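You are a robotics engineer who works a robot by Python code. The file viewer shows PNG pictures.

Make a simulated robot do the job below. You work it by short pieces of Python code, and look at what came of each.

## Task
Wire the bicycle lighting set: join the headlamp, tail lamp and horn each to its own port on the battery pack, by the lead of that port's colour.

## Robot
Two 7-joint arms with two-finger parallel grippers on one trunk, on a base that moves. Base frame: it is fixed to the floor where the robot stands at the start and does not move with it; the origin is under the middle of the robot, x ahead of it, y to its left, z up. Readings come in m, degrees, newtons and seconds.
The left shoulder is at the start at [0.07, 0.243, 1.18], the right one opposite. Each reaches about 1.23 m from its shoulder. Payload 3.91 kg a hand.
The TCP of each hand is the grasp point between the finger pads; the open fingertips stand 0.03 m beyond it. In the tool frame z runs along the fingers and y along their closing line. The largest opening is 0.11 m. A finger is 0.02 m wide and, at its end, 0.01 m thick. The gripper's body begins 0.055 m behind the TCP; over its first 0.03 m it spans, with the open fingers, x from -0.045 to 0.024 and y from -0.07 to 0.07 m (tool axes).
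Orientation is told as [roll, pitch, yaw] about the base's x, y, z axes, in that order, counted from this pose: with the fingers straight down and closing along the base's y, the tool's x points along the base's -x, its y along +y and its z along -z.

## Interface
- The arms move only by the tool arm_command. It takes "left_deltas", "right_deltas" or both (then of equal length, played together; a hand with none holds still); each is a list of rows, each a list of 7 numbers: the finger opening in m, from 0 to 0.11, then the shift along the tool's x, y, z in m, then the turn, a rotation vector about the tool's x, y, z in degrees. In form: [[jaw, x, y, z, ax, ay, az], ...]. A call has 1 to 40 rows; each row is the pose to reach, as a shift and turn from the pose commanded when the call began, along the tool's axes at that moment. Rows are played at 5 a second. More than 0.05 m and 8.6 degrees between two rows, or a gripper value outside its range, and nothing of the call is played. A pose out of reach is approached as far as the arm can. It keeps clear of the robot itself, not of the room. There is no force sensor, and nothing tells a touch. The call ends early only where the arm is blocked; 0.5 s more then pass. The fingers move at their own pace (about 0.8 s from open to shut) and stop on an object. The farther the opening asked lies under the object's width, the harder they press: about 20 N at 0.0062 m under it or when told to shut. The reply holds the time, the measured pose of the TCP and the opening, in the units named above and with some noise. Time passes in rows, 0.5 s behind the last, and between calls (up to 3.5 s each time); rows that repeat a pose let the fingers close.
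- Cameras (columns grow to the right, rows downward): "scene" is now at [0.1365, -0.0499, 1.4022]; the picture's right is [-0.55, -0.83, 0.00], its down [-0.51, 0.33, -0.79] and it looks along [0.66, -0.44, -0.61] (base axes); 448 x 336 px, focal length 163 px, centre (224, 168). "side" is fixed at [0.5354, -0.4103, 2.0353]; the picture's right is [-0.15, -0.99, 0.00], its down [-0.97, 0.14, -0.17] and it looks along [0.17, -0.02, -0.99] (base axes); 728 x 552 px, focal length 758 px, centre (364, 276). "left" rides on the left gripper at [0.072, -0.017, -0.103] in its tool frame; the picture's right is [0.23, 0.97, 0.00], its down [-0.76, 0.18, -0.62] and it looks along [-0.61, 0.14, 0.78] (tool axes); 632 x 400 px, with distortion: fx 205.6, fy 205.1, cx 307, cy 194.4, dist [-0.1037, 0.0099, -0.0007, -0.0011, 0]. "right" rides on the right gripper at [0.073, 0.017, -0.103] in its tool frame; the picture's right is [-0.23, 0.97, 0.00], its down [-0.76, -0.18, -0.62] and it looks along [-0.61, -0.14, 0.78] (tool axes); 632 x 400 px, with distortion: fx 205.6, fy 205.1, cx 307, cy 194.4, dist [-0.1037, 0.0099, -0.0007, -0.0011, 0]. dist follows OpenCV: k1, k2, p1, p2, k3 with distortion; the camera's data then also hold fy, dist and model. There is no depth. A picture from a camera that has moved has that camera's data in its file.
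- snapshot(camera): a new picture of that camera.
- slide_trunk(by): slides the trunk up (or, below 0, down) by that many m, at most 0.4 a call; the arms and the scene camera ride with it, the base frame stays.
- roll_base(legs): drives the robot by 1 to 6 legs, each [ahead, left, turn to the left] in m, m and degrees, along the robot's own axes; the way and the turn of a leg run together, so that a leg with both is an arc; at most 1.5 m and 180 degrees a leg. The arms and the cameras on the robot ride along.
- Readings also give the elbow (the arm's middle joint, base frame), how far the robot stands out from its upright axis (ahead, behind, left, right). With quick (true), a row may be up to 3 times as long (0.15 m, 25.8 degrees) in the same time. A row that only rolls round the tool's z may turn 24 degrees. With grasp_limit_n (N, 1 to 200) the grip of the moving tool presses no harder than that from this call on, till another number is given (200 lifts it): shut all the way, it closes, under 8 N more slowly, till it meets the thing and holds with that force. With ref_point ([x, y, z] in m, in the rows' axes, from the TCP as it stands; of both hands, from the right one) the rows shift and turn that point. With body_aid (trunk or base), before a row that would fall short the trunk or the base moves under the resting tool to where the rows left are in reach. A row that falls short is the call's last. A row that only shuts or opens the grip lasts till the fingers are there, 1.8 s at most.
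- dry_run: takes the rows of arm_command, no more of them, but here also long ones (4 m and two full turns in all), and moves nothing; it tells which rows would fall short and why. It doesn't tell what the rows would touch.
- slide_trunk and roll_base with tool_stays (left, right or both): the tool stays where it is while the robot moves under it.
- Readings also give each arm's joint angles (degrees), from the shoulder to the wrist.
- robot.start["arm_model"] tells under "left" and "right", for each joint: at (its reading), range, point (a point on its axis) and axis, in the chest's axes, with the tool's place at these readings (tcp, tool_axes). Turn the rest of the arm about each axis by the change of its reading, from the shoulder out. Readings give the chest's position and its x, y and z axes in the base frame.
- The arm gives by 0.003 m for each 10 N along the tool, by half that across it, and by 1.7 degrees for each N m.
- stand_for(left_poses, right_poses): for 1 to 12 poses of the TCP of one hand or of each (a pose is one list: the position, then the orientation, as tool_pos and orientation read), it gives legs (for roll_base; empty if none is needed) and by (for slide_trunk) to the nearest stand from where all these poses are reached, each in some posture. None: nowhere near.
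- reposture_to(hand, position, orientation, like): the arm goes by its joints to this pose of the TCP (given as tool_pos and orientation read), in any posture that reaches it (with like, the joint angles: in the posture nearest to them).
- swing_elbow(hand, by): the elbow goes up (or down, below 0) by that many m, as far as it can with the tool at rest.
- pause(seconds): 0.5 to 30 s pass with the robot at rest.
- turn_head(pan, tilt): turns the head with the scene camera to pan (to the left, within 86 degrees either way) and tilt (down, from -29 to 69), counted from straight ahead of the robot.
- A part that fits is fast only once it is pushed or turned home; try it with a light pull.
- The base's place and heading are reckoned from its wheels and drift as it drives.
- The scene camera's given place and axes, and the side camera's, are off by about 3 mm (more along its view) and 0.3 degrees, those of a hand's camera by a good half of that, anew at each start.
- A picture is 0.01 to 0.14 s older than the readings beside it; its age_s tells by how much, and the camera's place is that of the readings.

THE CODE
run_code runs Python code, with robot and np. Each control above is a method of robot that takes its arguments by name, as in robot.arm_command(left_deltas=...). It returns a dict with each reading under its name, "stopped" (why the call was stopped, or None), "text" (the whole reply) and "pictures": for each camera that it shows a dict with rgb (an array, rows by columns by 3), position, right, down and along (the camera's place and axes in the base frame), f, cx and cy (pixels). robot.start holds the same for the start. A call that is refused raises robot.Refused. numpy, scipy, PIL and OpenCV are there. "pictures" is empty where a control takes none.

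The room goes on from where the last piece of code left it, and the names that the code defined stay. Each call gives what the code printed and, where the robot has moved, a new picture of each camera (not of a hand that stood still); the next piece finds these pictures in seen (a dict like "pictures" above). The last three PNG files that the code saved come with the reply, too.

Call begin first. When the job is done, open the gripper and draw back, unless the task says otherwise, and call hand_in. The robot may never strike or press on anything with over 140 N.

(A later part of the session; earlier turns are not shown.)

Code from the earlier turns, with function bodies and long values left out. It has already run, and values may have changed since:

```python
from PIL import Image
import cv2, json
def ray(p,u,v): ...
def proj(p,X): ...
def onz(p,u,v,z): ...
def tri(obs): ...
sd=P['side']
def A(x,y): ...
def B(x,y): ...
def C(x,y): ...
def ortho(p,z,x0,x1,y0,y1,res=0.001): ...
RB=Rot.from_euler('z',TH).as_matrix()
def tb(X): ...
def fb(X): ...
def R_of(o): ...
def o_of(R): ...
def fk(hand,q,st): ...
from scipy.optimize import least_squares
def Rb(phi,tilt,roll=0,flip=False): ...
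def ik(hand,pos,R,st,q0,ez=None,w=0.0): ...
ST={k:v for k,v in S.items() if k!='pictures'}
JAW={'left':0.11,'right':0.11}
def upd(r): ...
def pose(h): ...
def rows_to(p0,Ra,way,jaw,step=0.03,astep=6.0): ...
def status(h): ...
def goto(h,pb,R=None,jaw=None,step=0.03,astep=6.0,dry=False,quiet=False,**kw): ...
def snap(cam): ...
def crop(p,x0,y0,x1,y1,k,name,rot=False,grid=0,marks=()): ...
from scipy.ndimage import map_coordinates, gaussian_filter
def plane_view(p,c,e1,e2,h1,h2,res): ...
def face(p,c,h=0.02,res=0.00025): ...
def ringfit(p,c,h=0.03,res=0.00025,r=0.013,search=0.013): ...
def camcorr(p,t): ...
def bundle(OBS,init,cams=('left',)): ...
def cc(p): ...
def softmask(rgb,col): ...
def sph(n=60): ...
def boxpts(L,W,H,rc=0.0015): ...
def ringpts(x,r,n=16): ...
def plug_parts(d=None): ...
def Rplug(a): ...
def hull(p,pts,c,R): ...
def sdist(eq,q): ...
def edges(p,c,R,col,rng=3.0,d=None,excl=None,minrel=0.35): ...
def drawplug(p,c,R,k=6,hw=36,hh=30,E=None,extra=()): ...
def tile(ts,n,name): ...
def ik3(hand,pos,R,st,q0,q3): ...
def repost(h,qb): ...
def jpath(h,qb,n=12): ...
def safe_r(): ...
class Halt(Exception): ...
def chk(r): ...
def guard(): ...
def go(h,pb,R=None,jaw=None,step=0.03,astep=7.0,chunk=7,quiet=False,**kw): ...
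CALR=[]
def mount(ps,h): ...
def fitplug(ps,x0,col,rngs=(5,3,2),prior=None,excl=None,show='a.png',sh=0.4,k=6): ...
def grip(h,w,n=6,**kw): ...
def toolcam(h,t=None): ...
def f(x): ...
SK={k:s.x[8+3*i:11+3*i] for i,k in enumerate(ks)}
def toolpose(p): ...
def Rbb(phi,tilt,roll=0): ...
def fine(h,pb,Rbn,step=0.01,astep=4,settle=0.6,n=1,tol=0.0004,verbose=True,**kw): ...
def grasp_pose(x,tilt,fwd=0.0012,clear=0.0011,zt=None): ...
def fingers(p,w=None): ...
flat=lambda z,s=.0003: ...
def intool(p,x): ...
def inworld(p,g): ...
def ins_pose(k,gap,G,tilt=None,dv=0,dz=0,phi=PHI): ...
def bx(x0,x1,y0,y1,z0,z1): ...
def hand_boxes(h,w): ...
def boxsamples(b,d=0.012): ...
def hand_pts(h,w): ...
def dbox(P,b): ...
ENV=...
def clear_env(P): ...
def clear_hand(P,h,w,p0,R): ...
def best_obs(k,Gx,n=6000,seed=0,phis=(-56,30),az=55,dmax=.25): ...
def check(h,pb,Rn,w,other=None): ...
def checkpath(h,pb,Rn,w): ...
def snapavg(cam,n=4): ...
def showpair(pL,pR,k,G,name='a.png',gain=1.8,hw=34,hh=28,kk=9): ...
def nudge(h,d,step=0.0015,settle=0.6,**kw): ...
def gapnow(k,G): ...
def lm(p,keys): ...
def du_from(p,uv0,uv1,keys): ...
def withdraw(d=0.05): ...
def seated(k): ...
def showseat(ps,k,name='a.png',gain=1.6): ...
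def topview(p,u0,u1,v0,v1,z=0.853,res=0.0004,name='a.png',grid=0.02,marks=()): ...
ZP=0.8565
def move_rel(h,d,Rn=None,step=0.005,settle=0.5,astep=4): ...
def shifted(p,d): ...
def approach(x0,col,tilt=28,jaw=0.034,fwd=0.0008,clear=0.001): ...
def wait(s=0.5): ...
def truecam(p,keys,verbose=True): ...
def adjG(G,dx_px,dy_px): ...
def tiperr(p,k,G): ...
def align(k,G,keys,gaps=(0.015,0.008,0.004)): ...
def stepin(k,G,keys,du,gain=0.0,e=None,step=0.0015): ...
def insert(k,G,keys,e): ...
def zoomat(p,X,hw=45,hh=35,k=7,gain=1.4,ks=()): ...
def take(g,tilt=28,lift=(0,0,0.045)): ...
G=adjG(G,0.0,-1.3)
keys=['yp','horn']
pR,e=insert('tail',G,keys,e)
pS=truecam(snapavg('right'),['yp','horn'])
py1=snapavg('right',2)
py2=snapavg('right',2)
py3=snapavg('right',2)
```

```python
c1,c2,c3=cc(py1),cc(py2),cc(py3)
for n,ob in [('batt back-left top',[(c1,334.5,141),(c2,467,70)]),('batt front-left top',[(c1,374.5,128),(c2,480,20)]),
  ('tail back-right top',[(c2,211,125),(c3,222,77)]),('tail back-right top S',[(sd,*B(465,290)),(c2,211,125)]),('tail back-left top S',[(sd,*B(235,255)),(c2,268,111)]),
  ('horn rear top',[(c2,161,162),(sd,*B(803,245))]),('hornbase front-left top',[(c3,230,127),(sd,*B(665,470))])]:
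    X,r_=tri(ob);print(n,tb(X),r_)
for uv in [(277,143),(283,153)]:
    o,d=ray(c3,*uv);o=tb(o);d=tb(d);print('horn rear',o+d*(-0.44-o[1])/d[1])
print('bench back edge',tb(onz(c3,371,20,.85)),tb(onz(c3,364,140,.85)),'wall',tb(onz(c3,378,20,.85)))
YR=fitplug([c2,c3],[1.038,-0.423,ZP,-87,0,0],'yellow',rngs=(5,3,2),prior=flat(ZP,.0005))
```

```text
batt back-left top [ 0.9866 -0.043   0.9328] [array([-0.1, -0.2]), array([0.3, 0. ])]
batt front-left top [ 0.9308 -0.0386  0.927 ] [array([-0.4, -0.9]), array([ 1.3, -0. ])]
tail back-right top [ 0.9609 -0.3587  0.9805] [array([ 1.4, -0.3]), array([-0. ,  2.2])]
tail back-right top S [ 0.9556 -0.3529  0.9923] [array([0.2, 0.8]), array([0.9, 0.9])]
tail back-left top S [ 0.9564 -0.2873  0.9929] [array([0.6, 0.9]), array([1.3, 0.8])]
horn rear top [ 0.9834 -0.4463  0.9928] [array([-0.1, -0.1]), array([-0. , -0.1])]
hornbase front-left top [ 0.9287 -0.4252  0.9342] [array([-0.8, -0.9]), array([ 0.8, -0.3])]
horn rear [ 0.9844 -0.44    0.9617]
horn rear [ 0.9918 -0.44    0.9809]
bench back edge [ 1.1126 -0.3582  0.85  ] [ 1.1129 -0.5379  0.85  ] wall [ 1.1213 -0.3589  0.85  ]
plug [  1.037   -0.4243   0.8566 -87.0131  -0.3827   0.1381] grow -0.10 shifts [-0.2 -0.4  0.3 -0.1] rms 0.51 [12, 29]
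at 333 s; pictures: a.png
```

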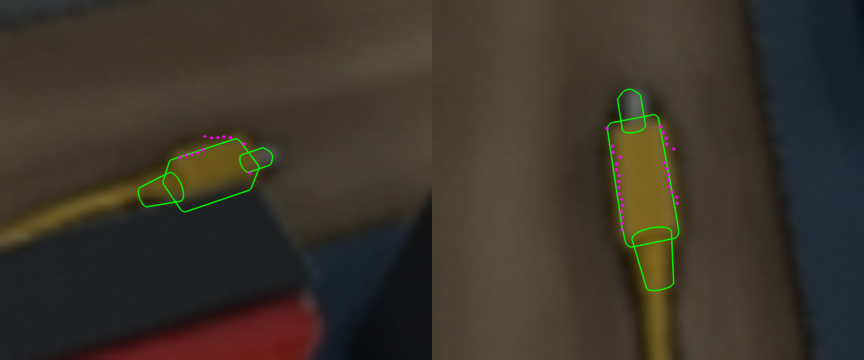

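```python
ENV.update({'batt':bx(.927,.99,-.212,-.037,.85,.934),'tail':bx(.922,.962,-.36,-.286,.935,.994),'tailbase':bx(.925,.976,-.351,-.298,.85,.936),
 'horn':bx(.92,.96,-.487,-.421,.94,1.008),'horn2':bx(.96,.992,-.476,-.433,.955,.998),'hornbase':bx(.924,.976,-.48,-.425,.85,.936),'back':bx(1.119,2,-2,3,0,3)})
bodyP=np.vstack([boxsamples(b,0.004) for b in hand_boxes('right',0.03)[4:]])
def clear_all(P):
    o={k:round(float(dbox(P,b).min()),3) for k,b in ENV.items()};return sorted(o.items(),key=lambda t:t[1])[:4]
for tilt in (12,16,20,24,28):
    tp,Rg=grasp_pose(YR,tilt,0.0008,0.001,zt=0.8502)
    print(tilt,clear_all(bodyP@Rg.T+tp),'| +3cm',clear_all(bodyP@Rg.T+tp+[0,0,.03])[:2])
    qq,pts,e=ik3('right',fb(tp),RB@Rg,ST,ST['right_joint angles'],15);print('   ',qq.round(0),tb(pts[3]).round(2),tb(pts[5]).round(2))
```

```text
12 [('horn2', 0.002), ('hornbase', 0.008), ('tail', 0.023), ('horn', 0.023)] | +3cm [('horn2', -0.001), ('horn', 0.023)]
    [ 27.  32.  15.  56.   8. -89.  74.] [ 0.55 -0.26  1.08] [ 1.03 -0.38  1.07]
16 [('horn2', 0.008), ('hornbase', 0.009), ('tail', 0.018), ('horn', 0.023)] | +3cm [('horn2', 0.005), ('tail', 0.021)]
    [ 27.  31.  15.  57.   4. -88.  75.] [ 0.55 -0.25  1.08] [ 1.03 -0.36  1.07]
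20 [('hornbase', 0.01), ('horn2', 0.015), ('tail', 0.017), ('tailbase', 0.021)] | +3cm [('horn2', 0.012), ('tail', 0.018)]
    [ 26.  30.  15.  58.  -1. -88.  76.] [ 0.54 -0.24  1.07] [ 1.03 -0.35  1.06]
24 [('hornbase', 0.013), ('tailbase', 0.014), ('tail', 0.017), ('horn2', 0.021)] | +3cm [('tail', 0.017), ('horn2', 0.018)]
    [ 26.  29.  15.  59.  -5. -87.  76.] [ 0.54 -0.23  1.07] [ 1.03 -0.34  1.06]
28 [('tailbase', 0.007), ('tail', 0.016), ('hornbase', 0.018), ('horn', 0.025)] | +3cm [('tail', 0.017), ('tailbase', 0.021)]
    [ 26.  28.  15.  59. -10. -87.  77.] [ 0.54 -0.23  1.06] [ 1.03 -0.32  1.05]
at 333 s; pictures: none, as the robot has not moved
```

```python
YP=[([1.036,-0.405,1.06],-87,24),([1.02,-0.32,1.20],-55,40),([1.01,-0.22,1.35],-25,60),([1.01,-0.15,1.48],-10,75),([1.01,-0.14,1.58],-10,82),
    ([0.85,-0.17,1.58],-25,85),([0.84,-0.46,1.54],-40,85),([0.84,-0.47,1.44],-40,80),([0.80,-0.40,1.37],-35,72),([0.75,-0.28,1.25],-25,55),([0.75,-0.11,1.08],-10,35),([0.83,-0.065,0.96],0,24)]
q=np.array(ST['right_joint angles'])
for pb,ph,tl in YP:
    best=None;out=[]
    for q3 in (50,35,20,5,-10):
        qq,pts,e=ik3('right',fb(pb),Rb(ph,tl),ST,q,q3)
        if e<0.05: out.append((pts[3][2],qq,tb(pts[3])))
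    out.sort(key=lambda t:t[0]);q=out[0][1]
    print(pb,q.round(0),out[0][2].round(2),check('right',pb,Rbb(ph,tl),0.0125))
print(tb(ST['left_tool_pos']))
```

```text
[1.036, -0.405, 1.06] [  36.   18.   35.   74.  -29. -100.   56.] [ 0.6  -0.13  1.08] (np.float64(0.029), 'back', np.float64(0.547))
[1.02, -0.32, 1.2] [  27.   23.   20.   97.  -18. -101.   37.] [ 0.55 -0.18  1.05] (np.float64(0.064), 'back', np.float64(0.445))
[1.01, -0.22, 1.35] [ 30.  18.  20. 114. -11. -89.  12.] [ 0.56 -0.13  1.04] (np.float64(0.074), 'back', np.float64(0.39))
[1.01, -0.15, 1.48] [ 38.  13.  20. 118.  -3. -83.  -2.] [ 0.61 -0.07  1.08] (np.float64(0.075), 'back', np.float64(0.394))
[1.01, -0.14, 1.58] [ 47.  10.  20. 117.  -6. -82.  -7.] [ 0.67 -0.03  1.14] (np.float64(0.075), 'back', np.float64(0.421))
[0.85, -0.17, 1.58] [ 43.   9.  20. 136. -21. -91.  -6.] [ 0.64 -0.02  1.1 ] (np.float64(0.234), 'back', np.float64(0.399))
[0.84, -0.46, 1.54] [ 14.  44.  39. 124.  -1. -81.  22.] [ 0.46 -0.39  1.12] (np.float64(0.111), 'right', np.float64(0.593))
[0.84, -0.47, 1.44] [ 31.  16.  50. 124.  -8. -75. -11.] [ 0.56 -0.12  1.05] (np.float64(0.101), 'right', np.float64(0.578))
[0.8, -0.4, 1.37] [ 25.   9.  50. 133.  -6. -83. -12.] [ 0.51 -0.08  1.  ] (np.float64(0.172), 'right', np.float64(0.527))
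[0.75, -0.28, 1.25] [ 21.  -7.  50. 140.  -7. -94. -20.] [0.44 0.05 0.97] (np.float64(0.274), 'tail', np.float64(0.446))
[0.75, -0.11, 1.08] [ -5.   5.  20. 135.   2. -97.   9.] [ 0.24 -0.1   0.93] (np.float64(0.196), 'batt', np.float64(0.286))
[0.83, -0.065, 0.96] [  2.  -1.  20. 116.   0. -94.  -4.] [ 0.3  -0.03  0.93] (np.float64(0.076), 'batt', np.float64(0.248))
[0.7998 0.2702 1.0606]
at 333 s; pictures: none, as the robot has not moved
```

```python
tp,Rg=grasp_pose(YR,24,0.0008,0.001,zt=0.8502)
JAW['right']=0.03
fine('right',tp+[0,0,0.16],Rg,step=0.01)
py4=fine('right',tp+[0,0,0.065],Rg,step=0.01)
status('right')
py4=snapavg('right',3)
YR=fitplug([c3,cc(py4)],YR,'yellow',rngs=(4,3,2),prior=flat(ZP,.0005))
```

```text
right at [ 1.0387 -0.4134  1.0402] err mm [ 2.3 -0.4 -2.5] deg 0.4 elbow [ 0.54 -0.29  1.1 ]
right at [ 1.0361 -0.4119  0.9503] err mm [-0.3  1.   2.6] deg 0.2 elbow [ 0.52 -0.27  1.08]
right bench [ 1.0352 -0.4118  0.9492] rpy_b [  0.2 -24.1 -86.9] jaw 0.03 q [24.0, 33.6, 11.4, 68.0, 1.1, -95.2, 78.3] elbow [ 0.52 -0.27  1.08]
plug [  1.0374  -0.4232   0.8564 -90.1962   0.1507   0.2518] grow -0.34 shifts [ 0.5 -0.1 -0.2  0.1] rms 0.31 [31, 55]
at 338 s; pictures: scene, right, side, a.png
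```

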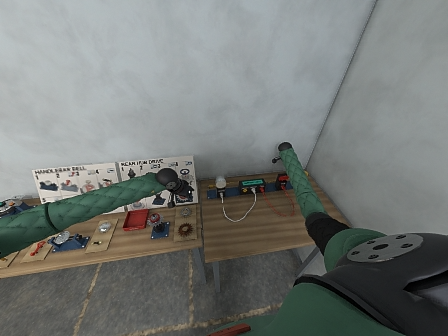

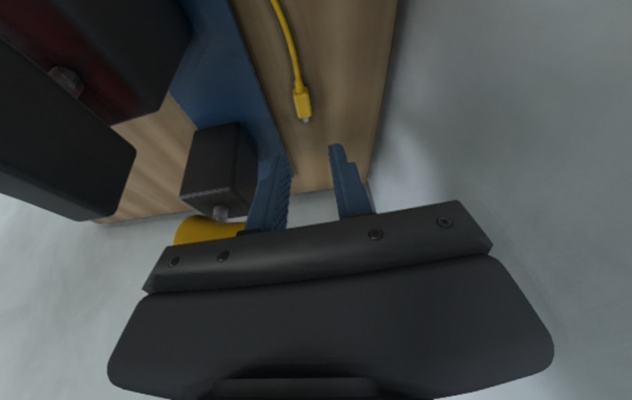

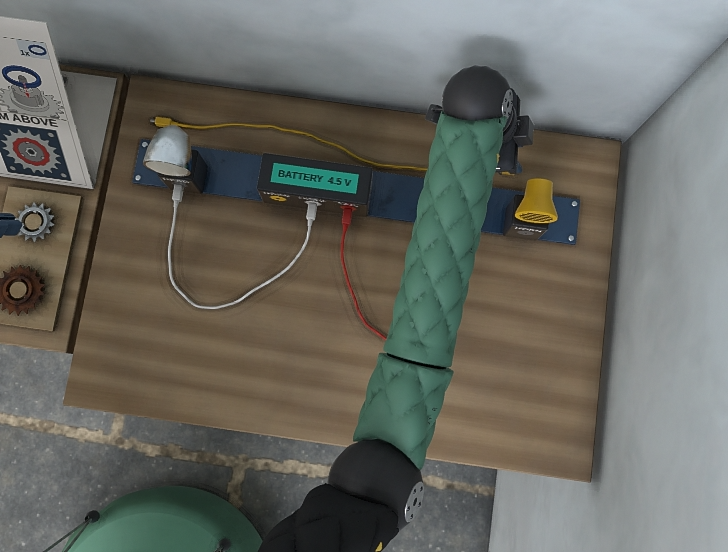

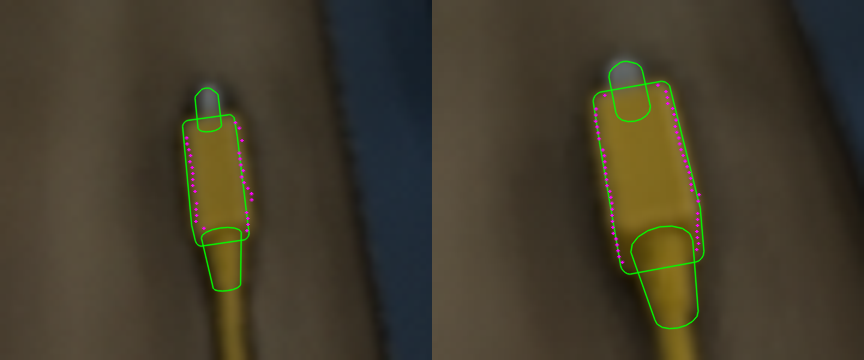

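```python
def softmask(rgb,col):
    a=rgb.astype(float);r,g,b=a[...,0],a[...,1],a[...,2]
    if col=='white': return b
    if col=='red': return (r-1.15*g)
    if col=='yellow': return (r+g)/2-0.3*b
YR=fitplug([c3,cc(py4)],YR,'yellow',rngs=(3,2),prior=flat(ZP,.0005),show='c.png')
pD,x,g=approach(YR,'yellow',tilt=24,jaw=0.03)
Image.fromarray(drawplug(cc(pD),x[:3],Rplug(x[3:]),k=7,hw=55,hh=45,extra=fingers(pD))).save('a.png')
```

```text
plug [  1.0374  -0.4231   0.8565 -90.4435   0.0057   1.4218] grow 0.22 shifts [ 0.6 -0.1 -0.3  0.1] rms 0.17 [36, 54]
clearance (np.float64(0.001), 'table', np.float64(0.548)) fingers aside: (np.float64(0.01278002881068833), 'tailbase')
plug [  1.0371  -0.4233   0.8565 -90.1711  -0.0071   0.41  ] grow 0.28 shifts [-0. -0.] rms 0.20 [54]
plug [  1.0371  -0.4237   0.8565 -90.0942   0.2243   1.4853] grow 0.25 shifts [-0.  0.] rms 0.19 [58]
plug [  1.038   -0.4233   0.8565 -90.1864  -0.0063   0.2739] grow 0.44 shifts [-0. -0.] rms 0.18 [59]
plug [  1.0379  -0.4227   0.8565 -90.282   -0.099    0.3687] grow 0.42 shifts [-0. -0.] rms 0.20 [60]
plug [  1.0378  -0.4234   0.8565 -90.3039  -0.1012   0.4953] grow 0.35 shifts [-0. -0.] rms 0.27 [59]
readings spread mm [[-1.6, 1.1, 0.5], [-0.5, 0.3, 1.7], [-0.3, 0.1, -0.5], [0.6, -0.9, 0.1], [-0.3, 0.7, 0.4]]
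plug in tool [-0.0006 -0.0002  0.0285]
at 345 s; pictures: scene, right, side, c.png, a.png
```

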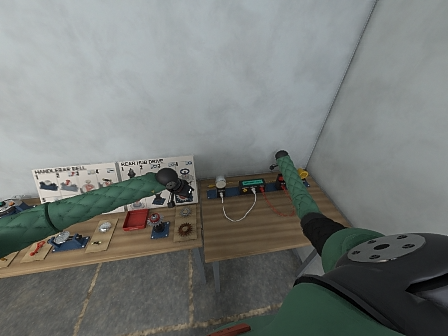

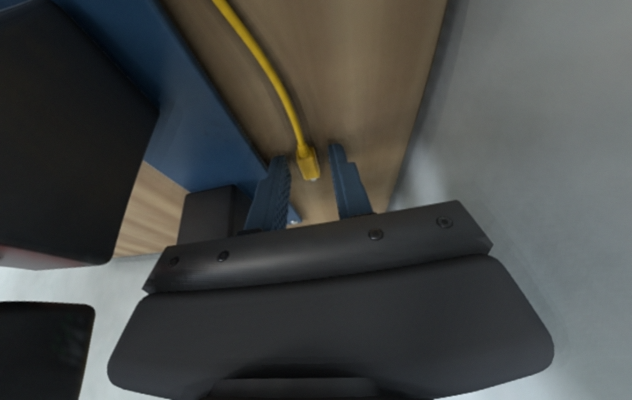

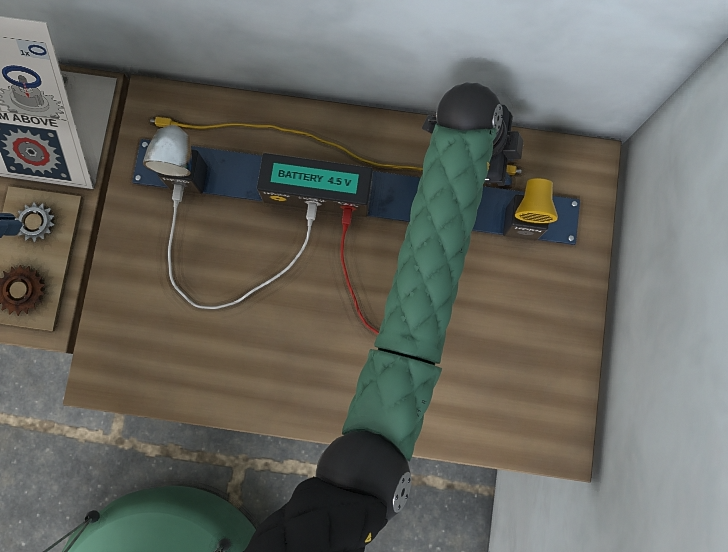

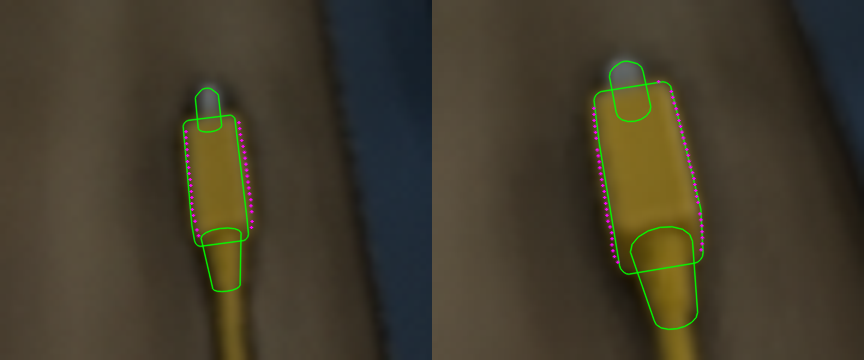

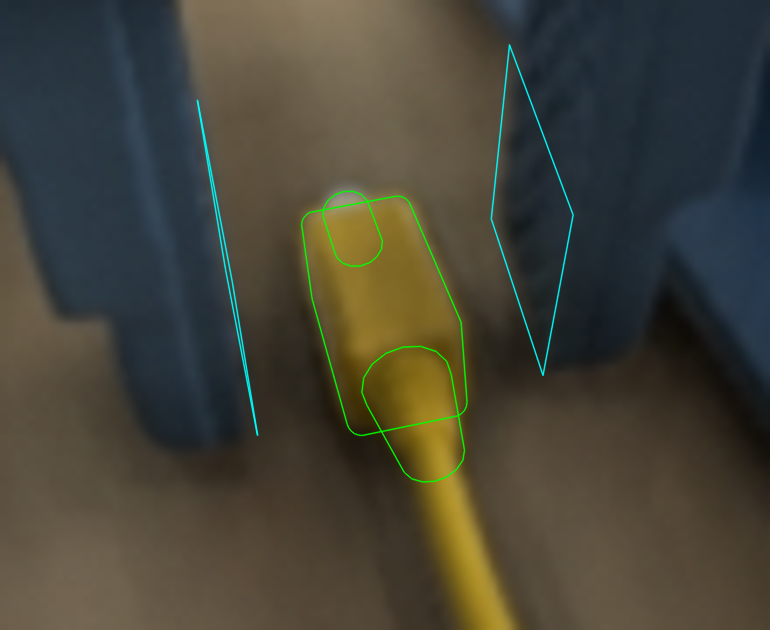

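```python
G=take(g,tilt=24,lift=(0,0.003,0.05))
GY=G
go('right',[1.036,-0.405,1.07],Rb(-90,24),step=0.012)
for pb,ph,tl in YP[1:3]:
    go('right',pb,Rb(ph,tl),step=0.015,astep=5)
wait(0.5)
```

```text
right jaw 0.016
right jaw 0.0118
jaw 0.0118
right bench [ 1.0359 -0.4052  1.0689] rpy_b [  0.3 -24.  -90. ] jaw 0.0118 q [27.3, 35.8, 12.2, 75.9, 1.1, -107.3, 78.2] elbow [ 0.55 -0.28  1.1 ]
right bench [ 1.0174 -0.3216  1.1987] rpy_b [ -0.1 -40.3 -54.7] jaw 0.0118 q [21.4, 43.3, 4.1, 99.2, 5.3, -103.8, 58.8] elbow [ 0.51 -0.35  1.12]
right bench [ 1.013  -0.2187  1.3465] rpy_b [  0.1 -59.8 -24.7] jaw 0.0118 q [23.0, 49.0, 0.4, 114.6, 9.8, -90.0, 45.5] elbow [ 0.51 -0.38  1.16]
at 361 s; pictures: scene, right, side, b.png
```

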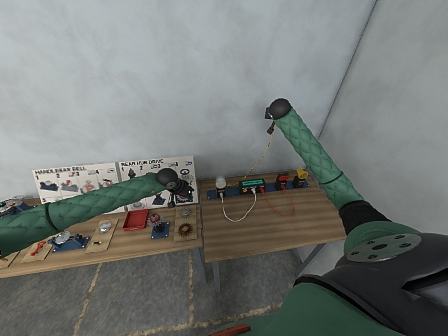

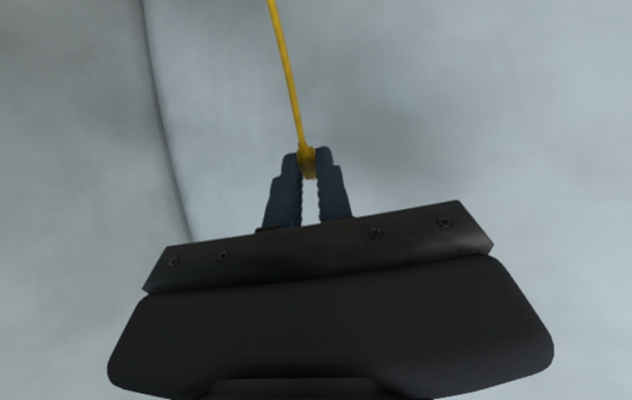

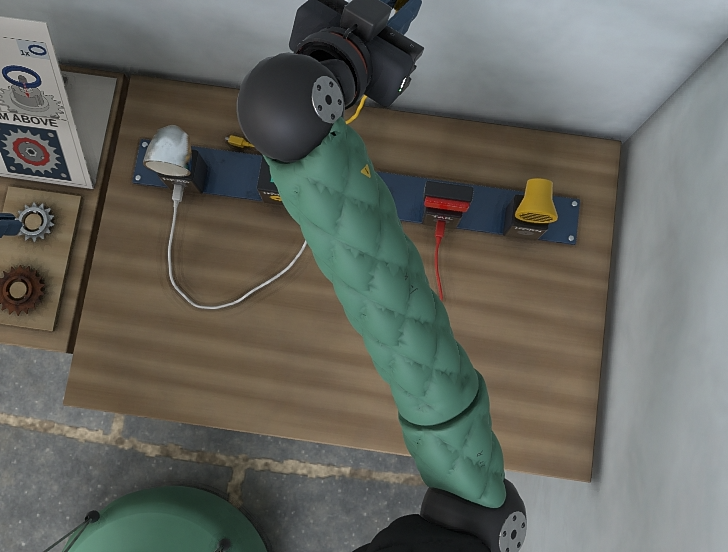

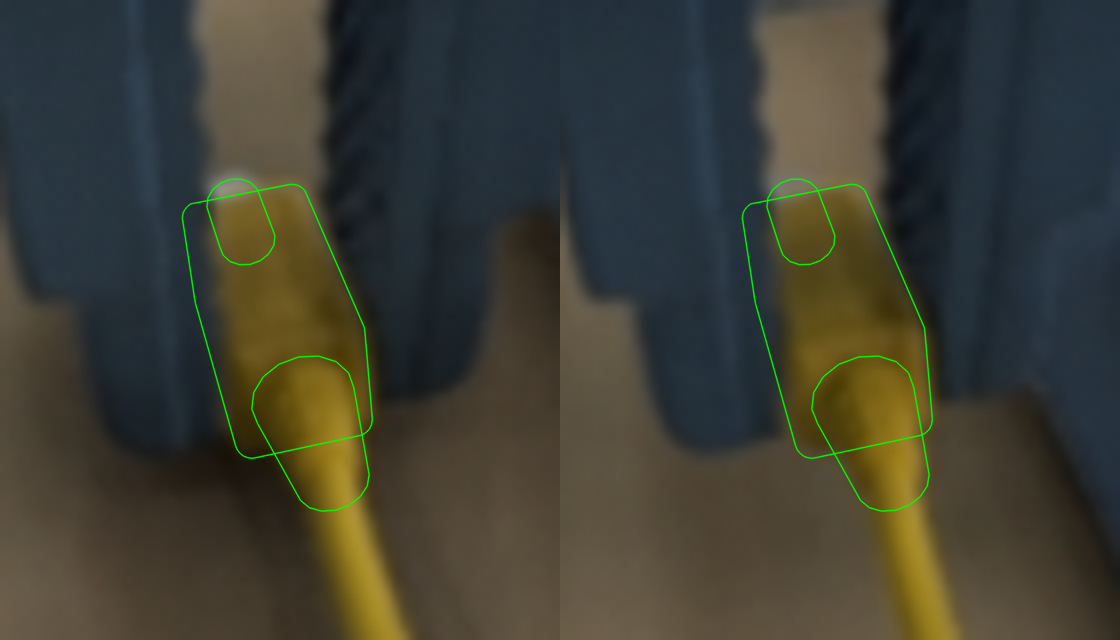

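```python
go('right',[1.035,-0.11,1.46],Rb(-10,75),step=0.012,astep=4)
go('right',[1.035,-0.10,1.585],Rb(-10,83),step=0.012,astep=4)
wait(1.5)
pl=snap('left');ps=snap('scene')
crop(ps,180,40,330,230,5,'a.png',grid=20);crop(pl,60,60,330,260,4,'b.png',grid=20);
```

```text
right bench [ 1.0358 -0.1116  1.4609] rpy_b [ -0.6 -74.8  -9.3] jaw 0.0118 q [34.9, 47.1, -7.7, 117.0, 8.8, -80.3, 39.9] elbow [ 0.58 -0.35  1.19]
right bench [ 1.0363 -0.0983  1.5845] rpy_b [  0.6 -83.  -10.6] jaw 0.0118 q [46.8, 45.7, -10.3, 115.9, 6.9, -81.6, 36.6] elbow [ 0.63 -0.32  1.24]
at 369 s; pictures: scene, right, side, a.png, b.png
```

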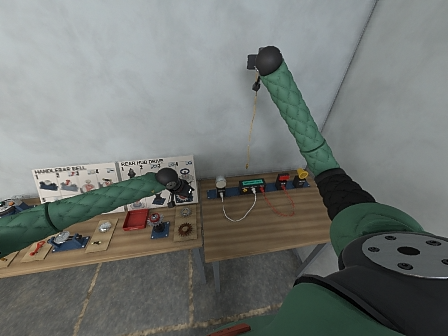

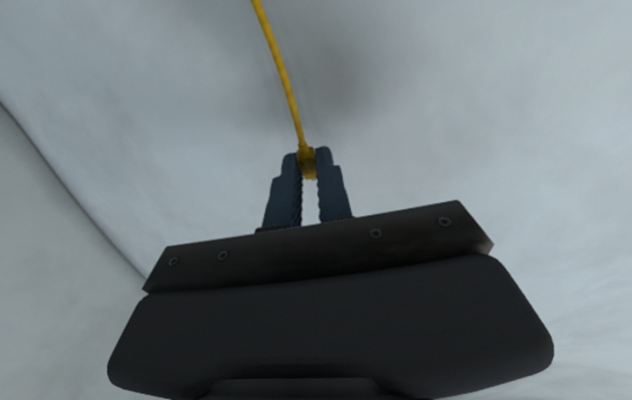

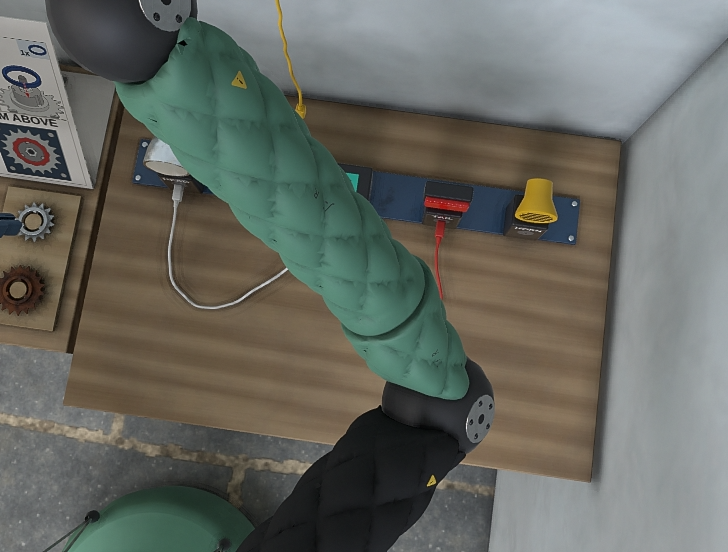

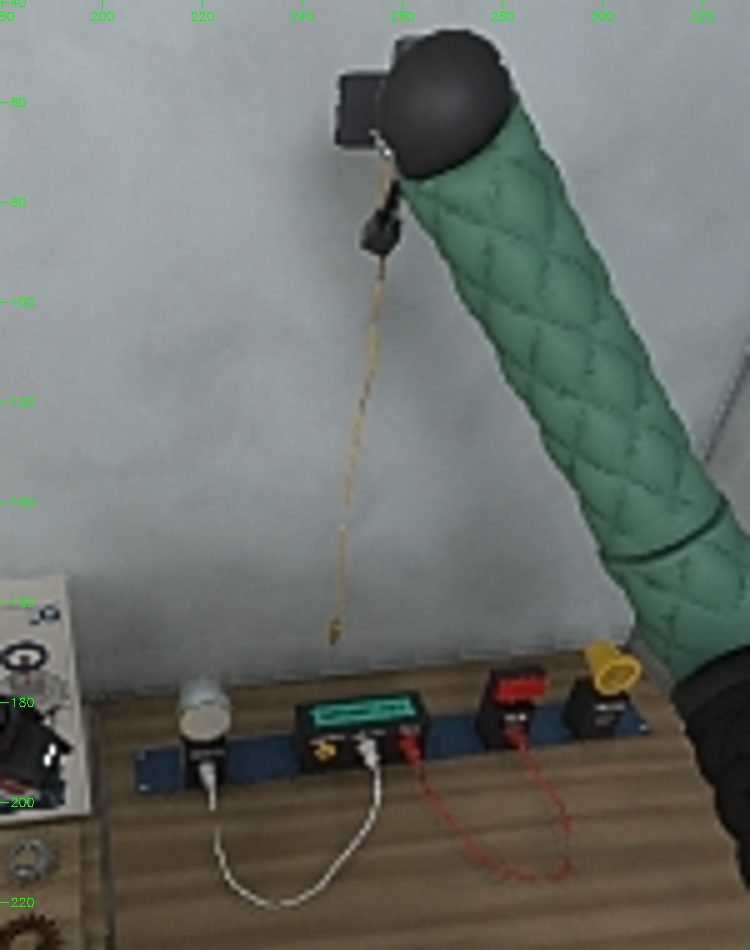

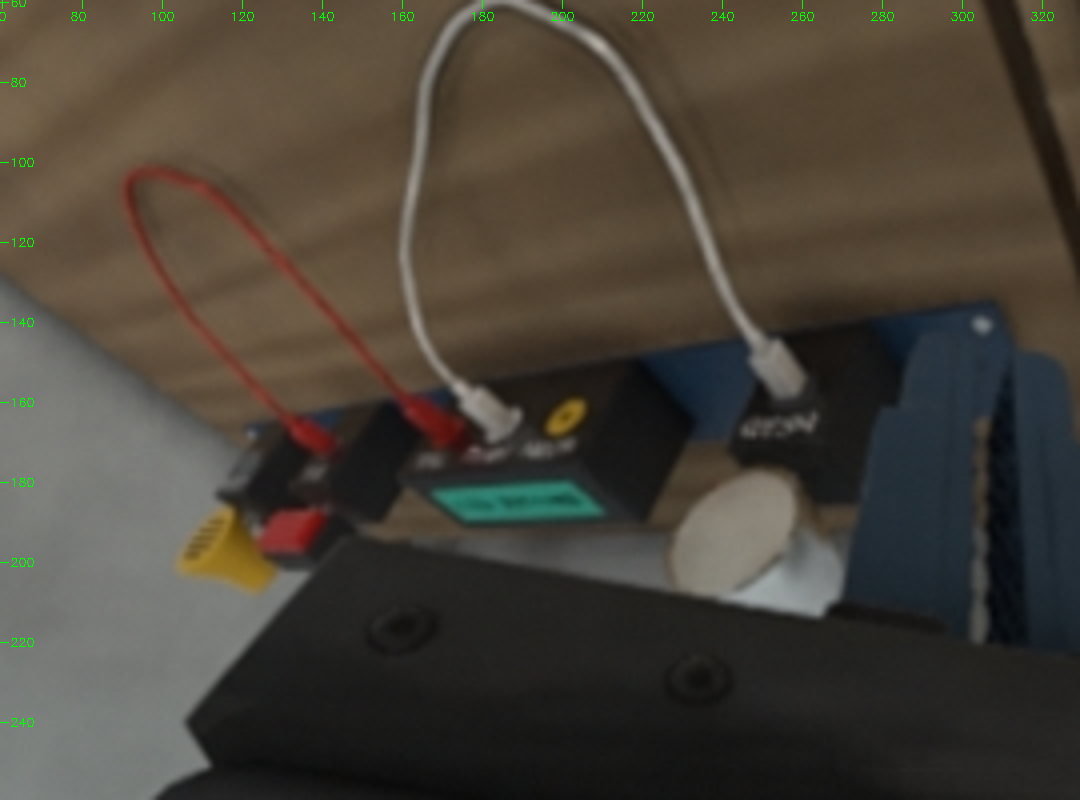

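```python
print(tb(tri([(ps,246,168),(sd,302,118)])[0]))
chk(upd(robot.swing_elbow(hand='right',by=-0.08)))
go('right',[0.84,-0.16,1.58],Rb(-25,85),step=0.012,astep=4)
go('right',[0.83,-0.45,1.55],Rb(-40,85),step=0.012,astep=4,chunk=6)
wait(2)
ps=snap('scene');pside=snap('side')
crop(ps,220,40,400,240,5,'a.png',grid=20);
```

```text
[ 1.0276 -0.0929  0.9943]
right bench [ 0.8384 -0.1549  1.5785] rpy_b [ -1.2 -85.  -23.7] jaw 0.0118 q [37.6, 27.8, 10.8, 138.7, -13.3, -100.4, 13.7] elbow [ 0.61 -0.2   1.12]
right bench [ 0.8281 -0.4518  1.5493] rpy_b [ -0.7 -85.  -39.2] jaw 0.0118 q [24.4, 35.5, 40.6, 126.9, -4.0, -83.7, 8.6] elbow [ 0.52 -0.3   1.09]
at 385 s; pictures: scene, right, side, a.png
```

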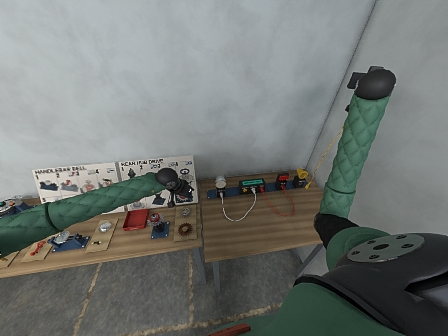

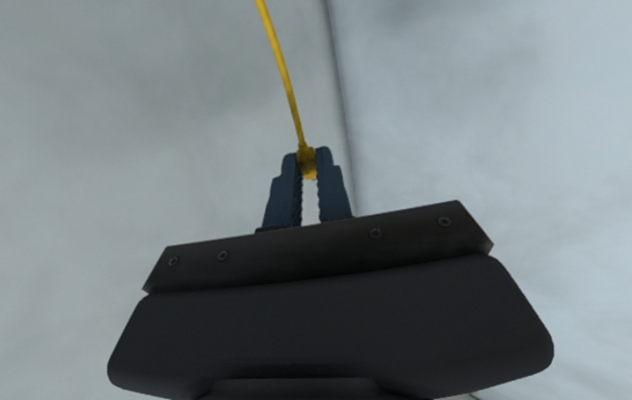

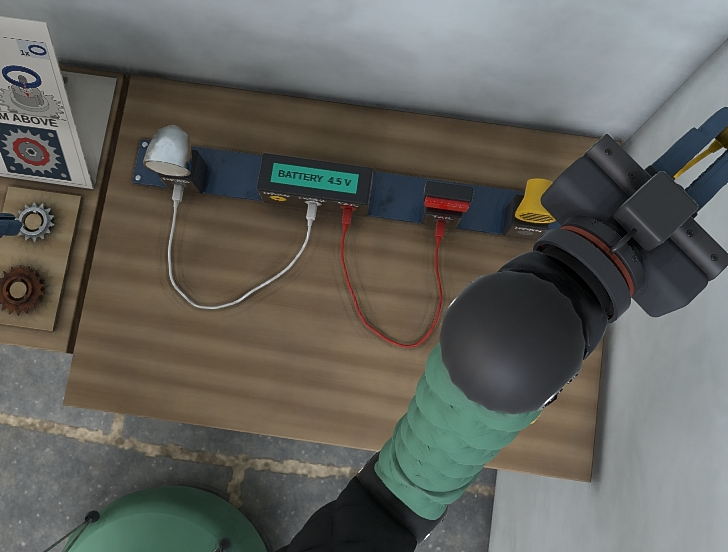

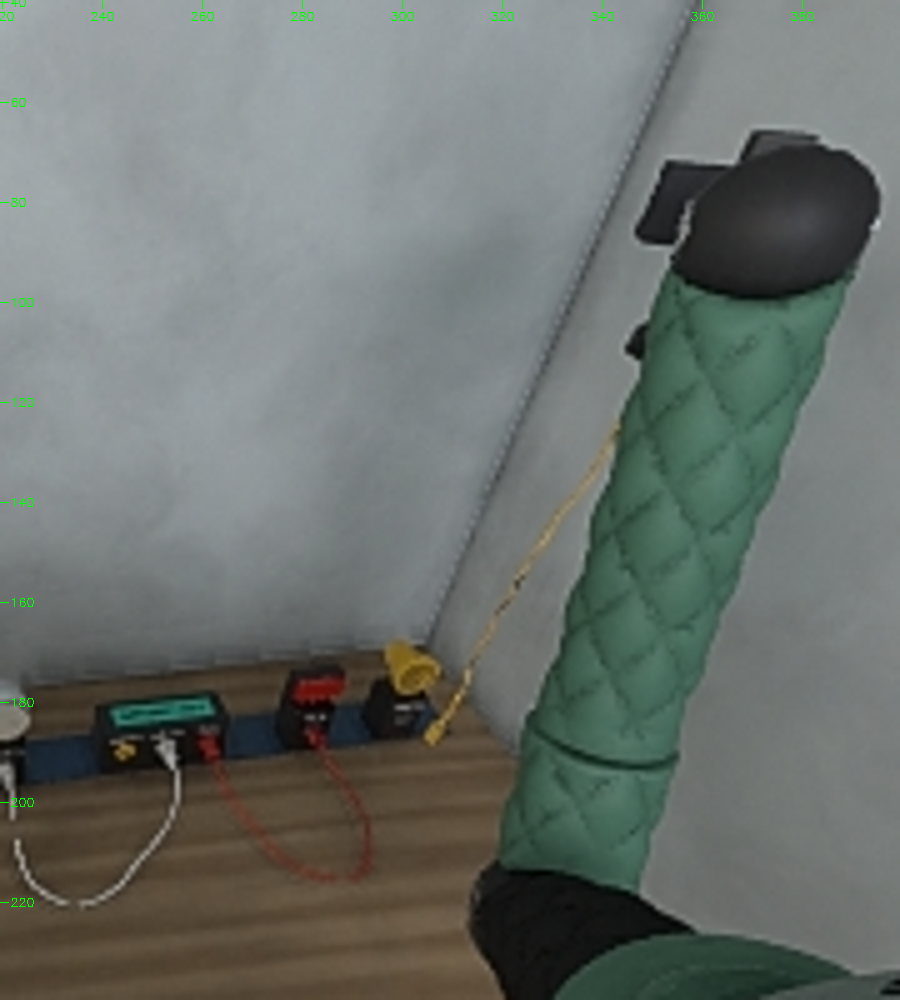

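```python
go('right',[0.83,-0.485,1.445],Rb(-40,82),step=0.01,astep=4,chunk=6)
for pb,ph,tl in [([0.805,-0.43,1.40],-37,76),([0.78,-0.35,1.32],-30,66)]:
    go('right',pb,Rb(ph,tl),step=0.012,astep=4)
ps=snap('scene');crop(ps,220,100,400,260,5,'a.png',grid=20);
```

```text
right bench [ 0.8292 -0.4869  1.4452] rpy_b [  1.4 -82.1 -41.8] jaw 0.0118 q [16.0, 29.0, 46.8, 125.1, -2.6, -75.2, 8.3] elbow [ 0.46 -0.27  1.04]
right bench [ 0.8026 -0.427   1.4004] rpy_b [ -0.1 -75.5 -36.8] jaw 0.0118 q [13.0, 24.5, 45.8, 131.5, -0.9, -82.7, 7.7] elbow [ 0.43 -0.24  1.01]
right bench [ 0.7816 -0.3484  1.3196] rpy_b [  0.1 -65.9 -29.9] jaw 0.0118 q [7.4, 17.7, 43.1, 137.0, 2.8, -88.2, 7.3] elbow [ 0.38 -0.19  0.97]
at 396 s; pictures: scene, right, side, a.png
```

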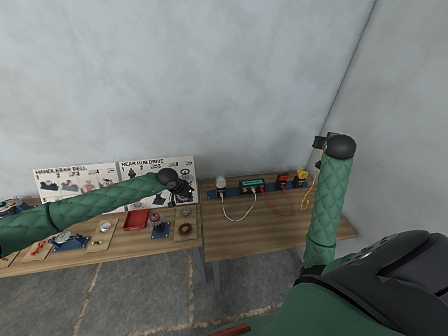

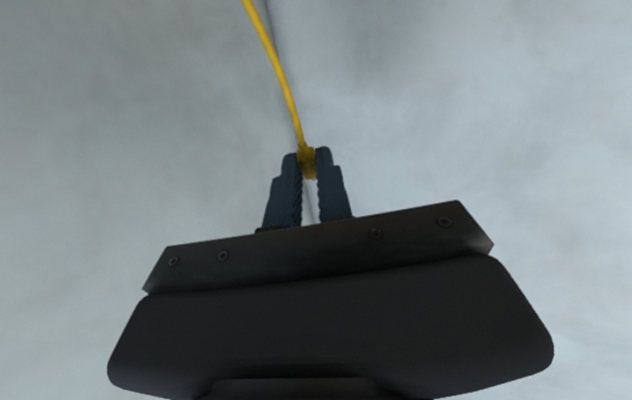

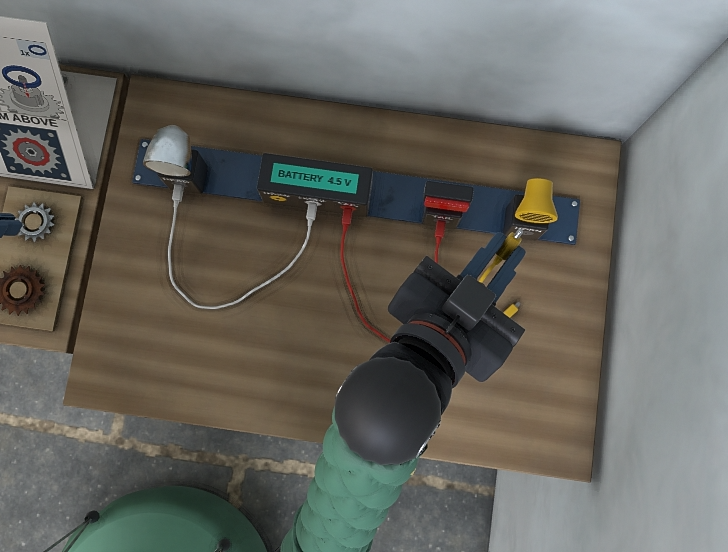

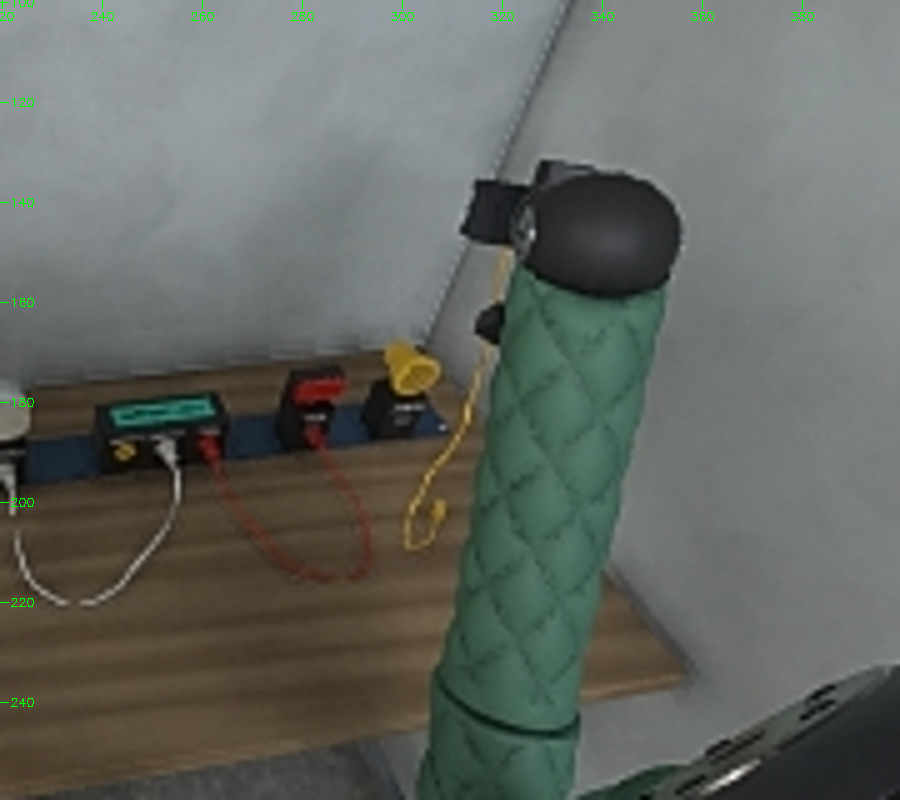

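```python
for pb,ph,tl in [([0.76,-0.21,1.20],-20,50),([0.76,-0.10,1.07],-10,34),([0.82,-0.062,0.97],0,24)]:
    go('right',pb,Rb(ph,tl),step=0.012,astep=4)
G=adjG(GY,0.1,-0.5)
tp,Ri=ins_pose('yp',0.03,G)
go('right',tp+[0,0,0.001],RB@Ri,step=0.01,astep=4)
wait(0.7)
pR=snapavg('right');showpair(None,pR,'yp',G,gain=1.3,kk=8)
```

```text
right bench [ 0.7598 -0.2094  1.2011] rpy_b [  0.4 -50.  -20.4] jaw 0.0118 q [1.1, 7.8, 31.7, 140.5, 1.0, -95.2, 7.7] elbow [ 0.3  -0.11  0.94]
right bench [ 0.7586 -0.1003  1.0714] rpy_b [ -0.3 -34.3 -10.1] jaw 0.0118 q [-3.6, 2.2, 20.7, 134.0, -0.5, -96.9, 6.5] elbow [ 0.25 -0.07  0.93]
right bench [ 0.8196 -0.0611  0.9709] rpy_b [  0.1 -24.   -0.1] jaw 0.0118 q [0.0, 4.1, 16.6, 118.8, 4.0, -95.5, 1.6] elbow [ 0.28 -0.07  0.93]
right bench [ 0.8648 -0.0704  0.9275] rpy_b [  0.2 -23.9  -0.6] jaw 0.0118 q [2.4, 5.0, 16.8, 110.5, 4.1, -89.9, 1.4] elbow [ 0.31 -0.08  0.94]
model tip - socket (mm) [-29.4  -2.1   2.6] angles [-0.6  0.1  0.2]
at 411 s; pictures: scene, right, side, a.png
```

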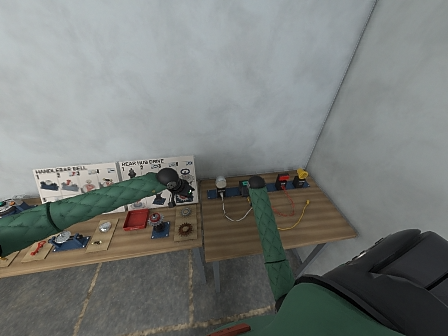

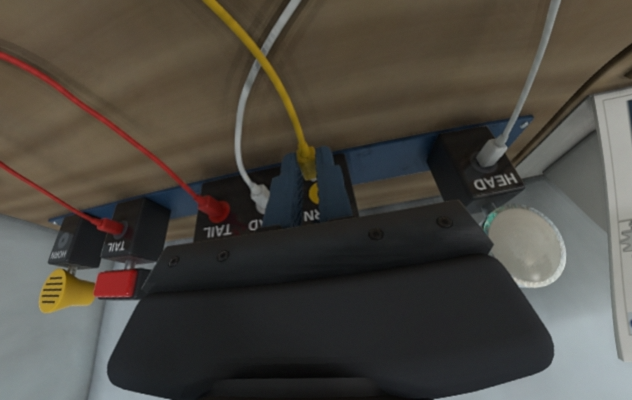

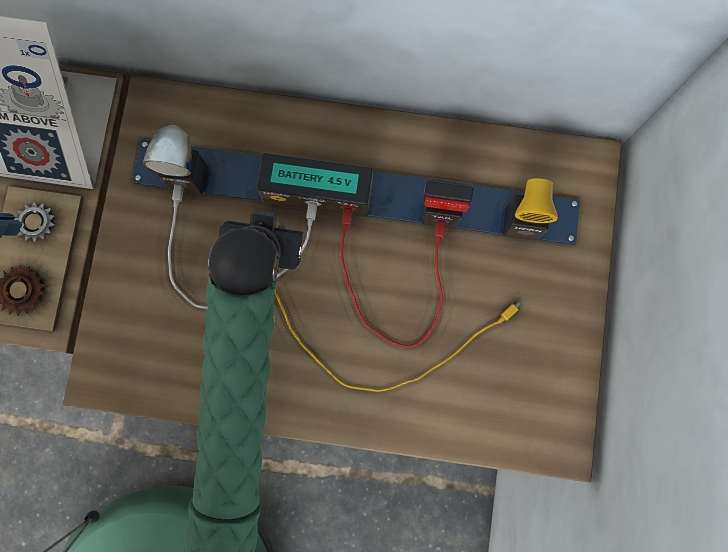

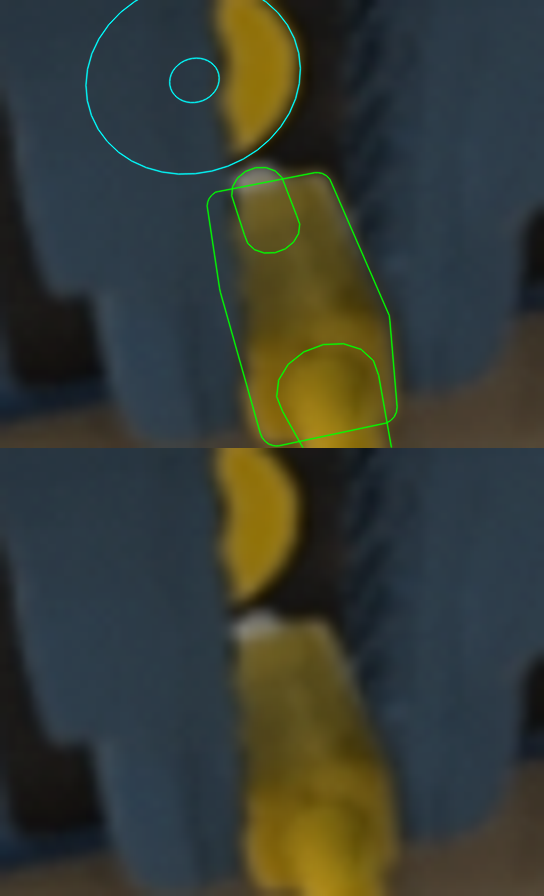

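```python
LZ=0.022;LRES=0.0003
REFV={'head':3,'yp':5,'wp':0,'rp':5,'tail':6,'horn':7}
def labelview(q,c,hw,hh): return gaussian_filter(plane_view(q,c,[0,-1,0],[0,0,-1],hw,hh,LRES).astype(np.float32).min(2),1.0)
LAB={}
for k,i in REFV.items():
    q=cc(CALR[i]);X=ringfit(q,SK[k],search=0.004)[0]
    LAB[k]=labelview(q,X+[0,0,LZ],0.021,0.0078)
tile([np.dstack([np.clip(LAB[k]*1.5,0,255).astype(np.uint8)]*3) for k in LAB],3,'c.png')
def labelfit(q,k):
    c=SK[k]+[0,0,LZ];im=labelview(q,c,0.021+0.0045,0.0078+0.0045)
    r=cv2.matchTemplate(im,LAB[k],cv2.TM_CCOEFF_NORMED);j,i=np.unravel_index(r.argmax(),r.shape)
    if not(0<j<r.shape[0]-1 and 0<i<r.shape[1]-1):return None,0
    di=(r[j,i-1]-r[j,i+1])/(2*(r[j,i-1]-2*r[j,i]+r[j,i+1]));dj=(r[j-1,i]-r[j+1,i])/(2*(r[j-1,i]-2*r[j,i]+r[j+1,i]))
    X=c+np.array([0,-(i+di-(r.shape[1]-1)/2)*LRES,-(j+dj-(r.shape[0]-1)/2)*LRES])
    return proj(q,fb(X)),float(r[j,i])
def truecam(p,keys,verbose=True):
    q=cc(p);ob=[]
    for k in keys:
        if k.startswith('L'):
            uv,s_=labelfit(q,k[1:])
            if s_>0.75: ob.append((k,SK[k[1:]]+[0,0,LZ],uv))
        else:
            X,uv,rr,e=ringfit(q,SK[k],search=0.004)
            if abs(rr-0.0125)<0.0007 and e<0.00025: ob.append((k,SK[k],uv))
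    if not ob: print('no landmarks');return p
    def f(t):
        qq=camcorr(shifted(q,t[:3]),np.r_[0,0,0,t[3:]])
        return np.r_[np.concatenate([proj(qq,fb(X))-uv for k,X,uv in ob])/0.25,t[:3]/0.0008,t[3:]/np.radians(0.08)]
    s=least_squares(f,np.zeros(6),x_scale=.001,loss='soft_l1')
    if verbose:print('  landmarks',[o[0] for o in ob],'shift mm',(s.x[:3]*1e3).round(1),'rot',np.degrees(s.x[3:]).round(2),'res',(s.fun[:-6]*.25).round(1))
    return camcorr(shifted(p,s.x[:3]),np.r_[0,0,0,s.x[3:]])
print({k:round(labelfit(cc(pR),k)[1],2) for k in LAB})
keys=['Lhead','Lrp','Ltail','Lwp','horn']
pR,e=align('yp',G,keys,(0.016,0.008))
showpair(None,pR,'yp',G,gain=1.3,kk=9)
```

```text
{'head': 0.97, 'yp': 0.55, 'wp': 0.47, 'rp': 0.96, 'tail': 0.89, 'horn': 0.8}
  landmarks ['Lhead', 'Lrp', 'Ltail', 'horn'] shift mm [-0.6  0.1 -0.3] rot [ 0.01 -0.01 -0.02] res [ 0.  -0.   0.   0.  -0.  -0.2 -0.   0.2]
 tip err [-30.   -2.    2.3] [-0.6  0.1  0.2]
  landmarks ['Lhead', 'Lrp', 'Ltail', 'horn'] shift mm [-0.  -0.2 -1.5] rot [ 0.01 -0.08  0.01] res [-0.   0.   0.1 -0.  -0.  -0.3 -0.1  0.2]
 tip err [-16.3   1.    0.5] [-0.6  0.   0.2]
  landmarks ['Lhead', 'Lrp', 'Ltail', 'horn'] shift mm [-0.6  0.8 -0.4] rot [0.03 0.   0.06] res [ 0.   0.   0.   0.  -0.  -0.4 -0.1  0.1]
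 tip err [-8.6 -0.7 -0.2] [-0.6  0.1  0.2]
model tip - socket (mm) [-8.6 -0.7 -0.2] angles [-0.6  0.1  0.2]
at 415 s; pictures: scene, right, side, c.png, a.png
```

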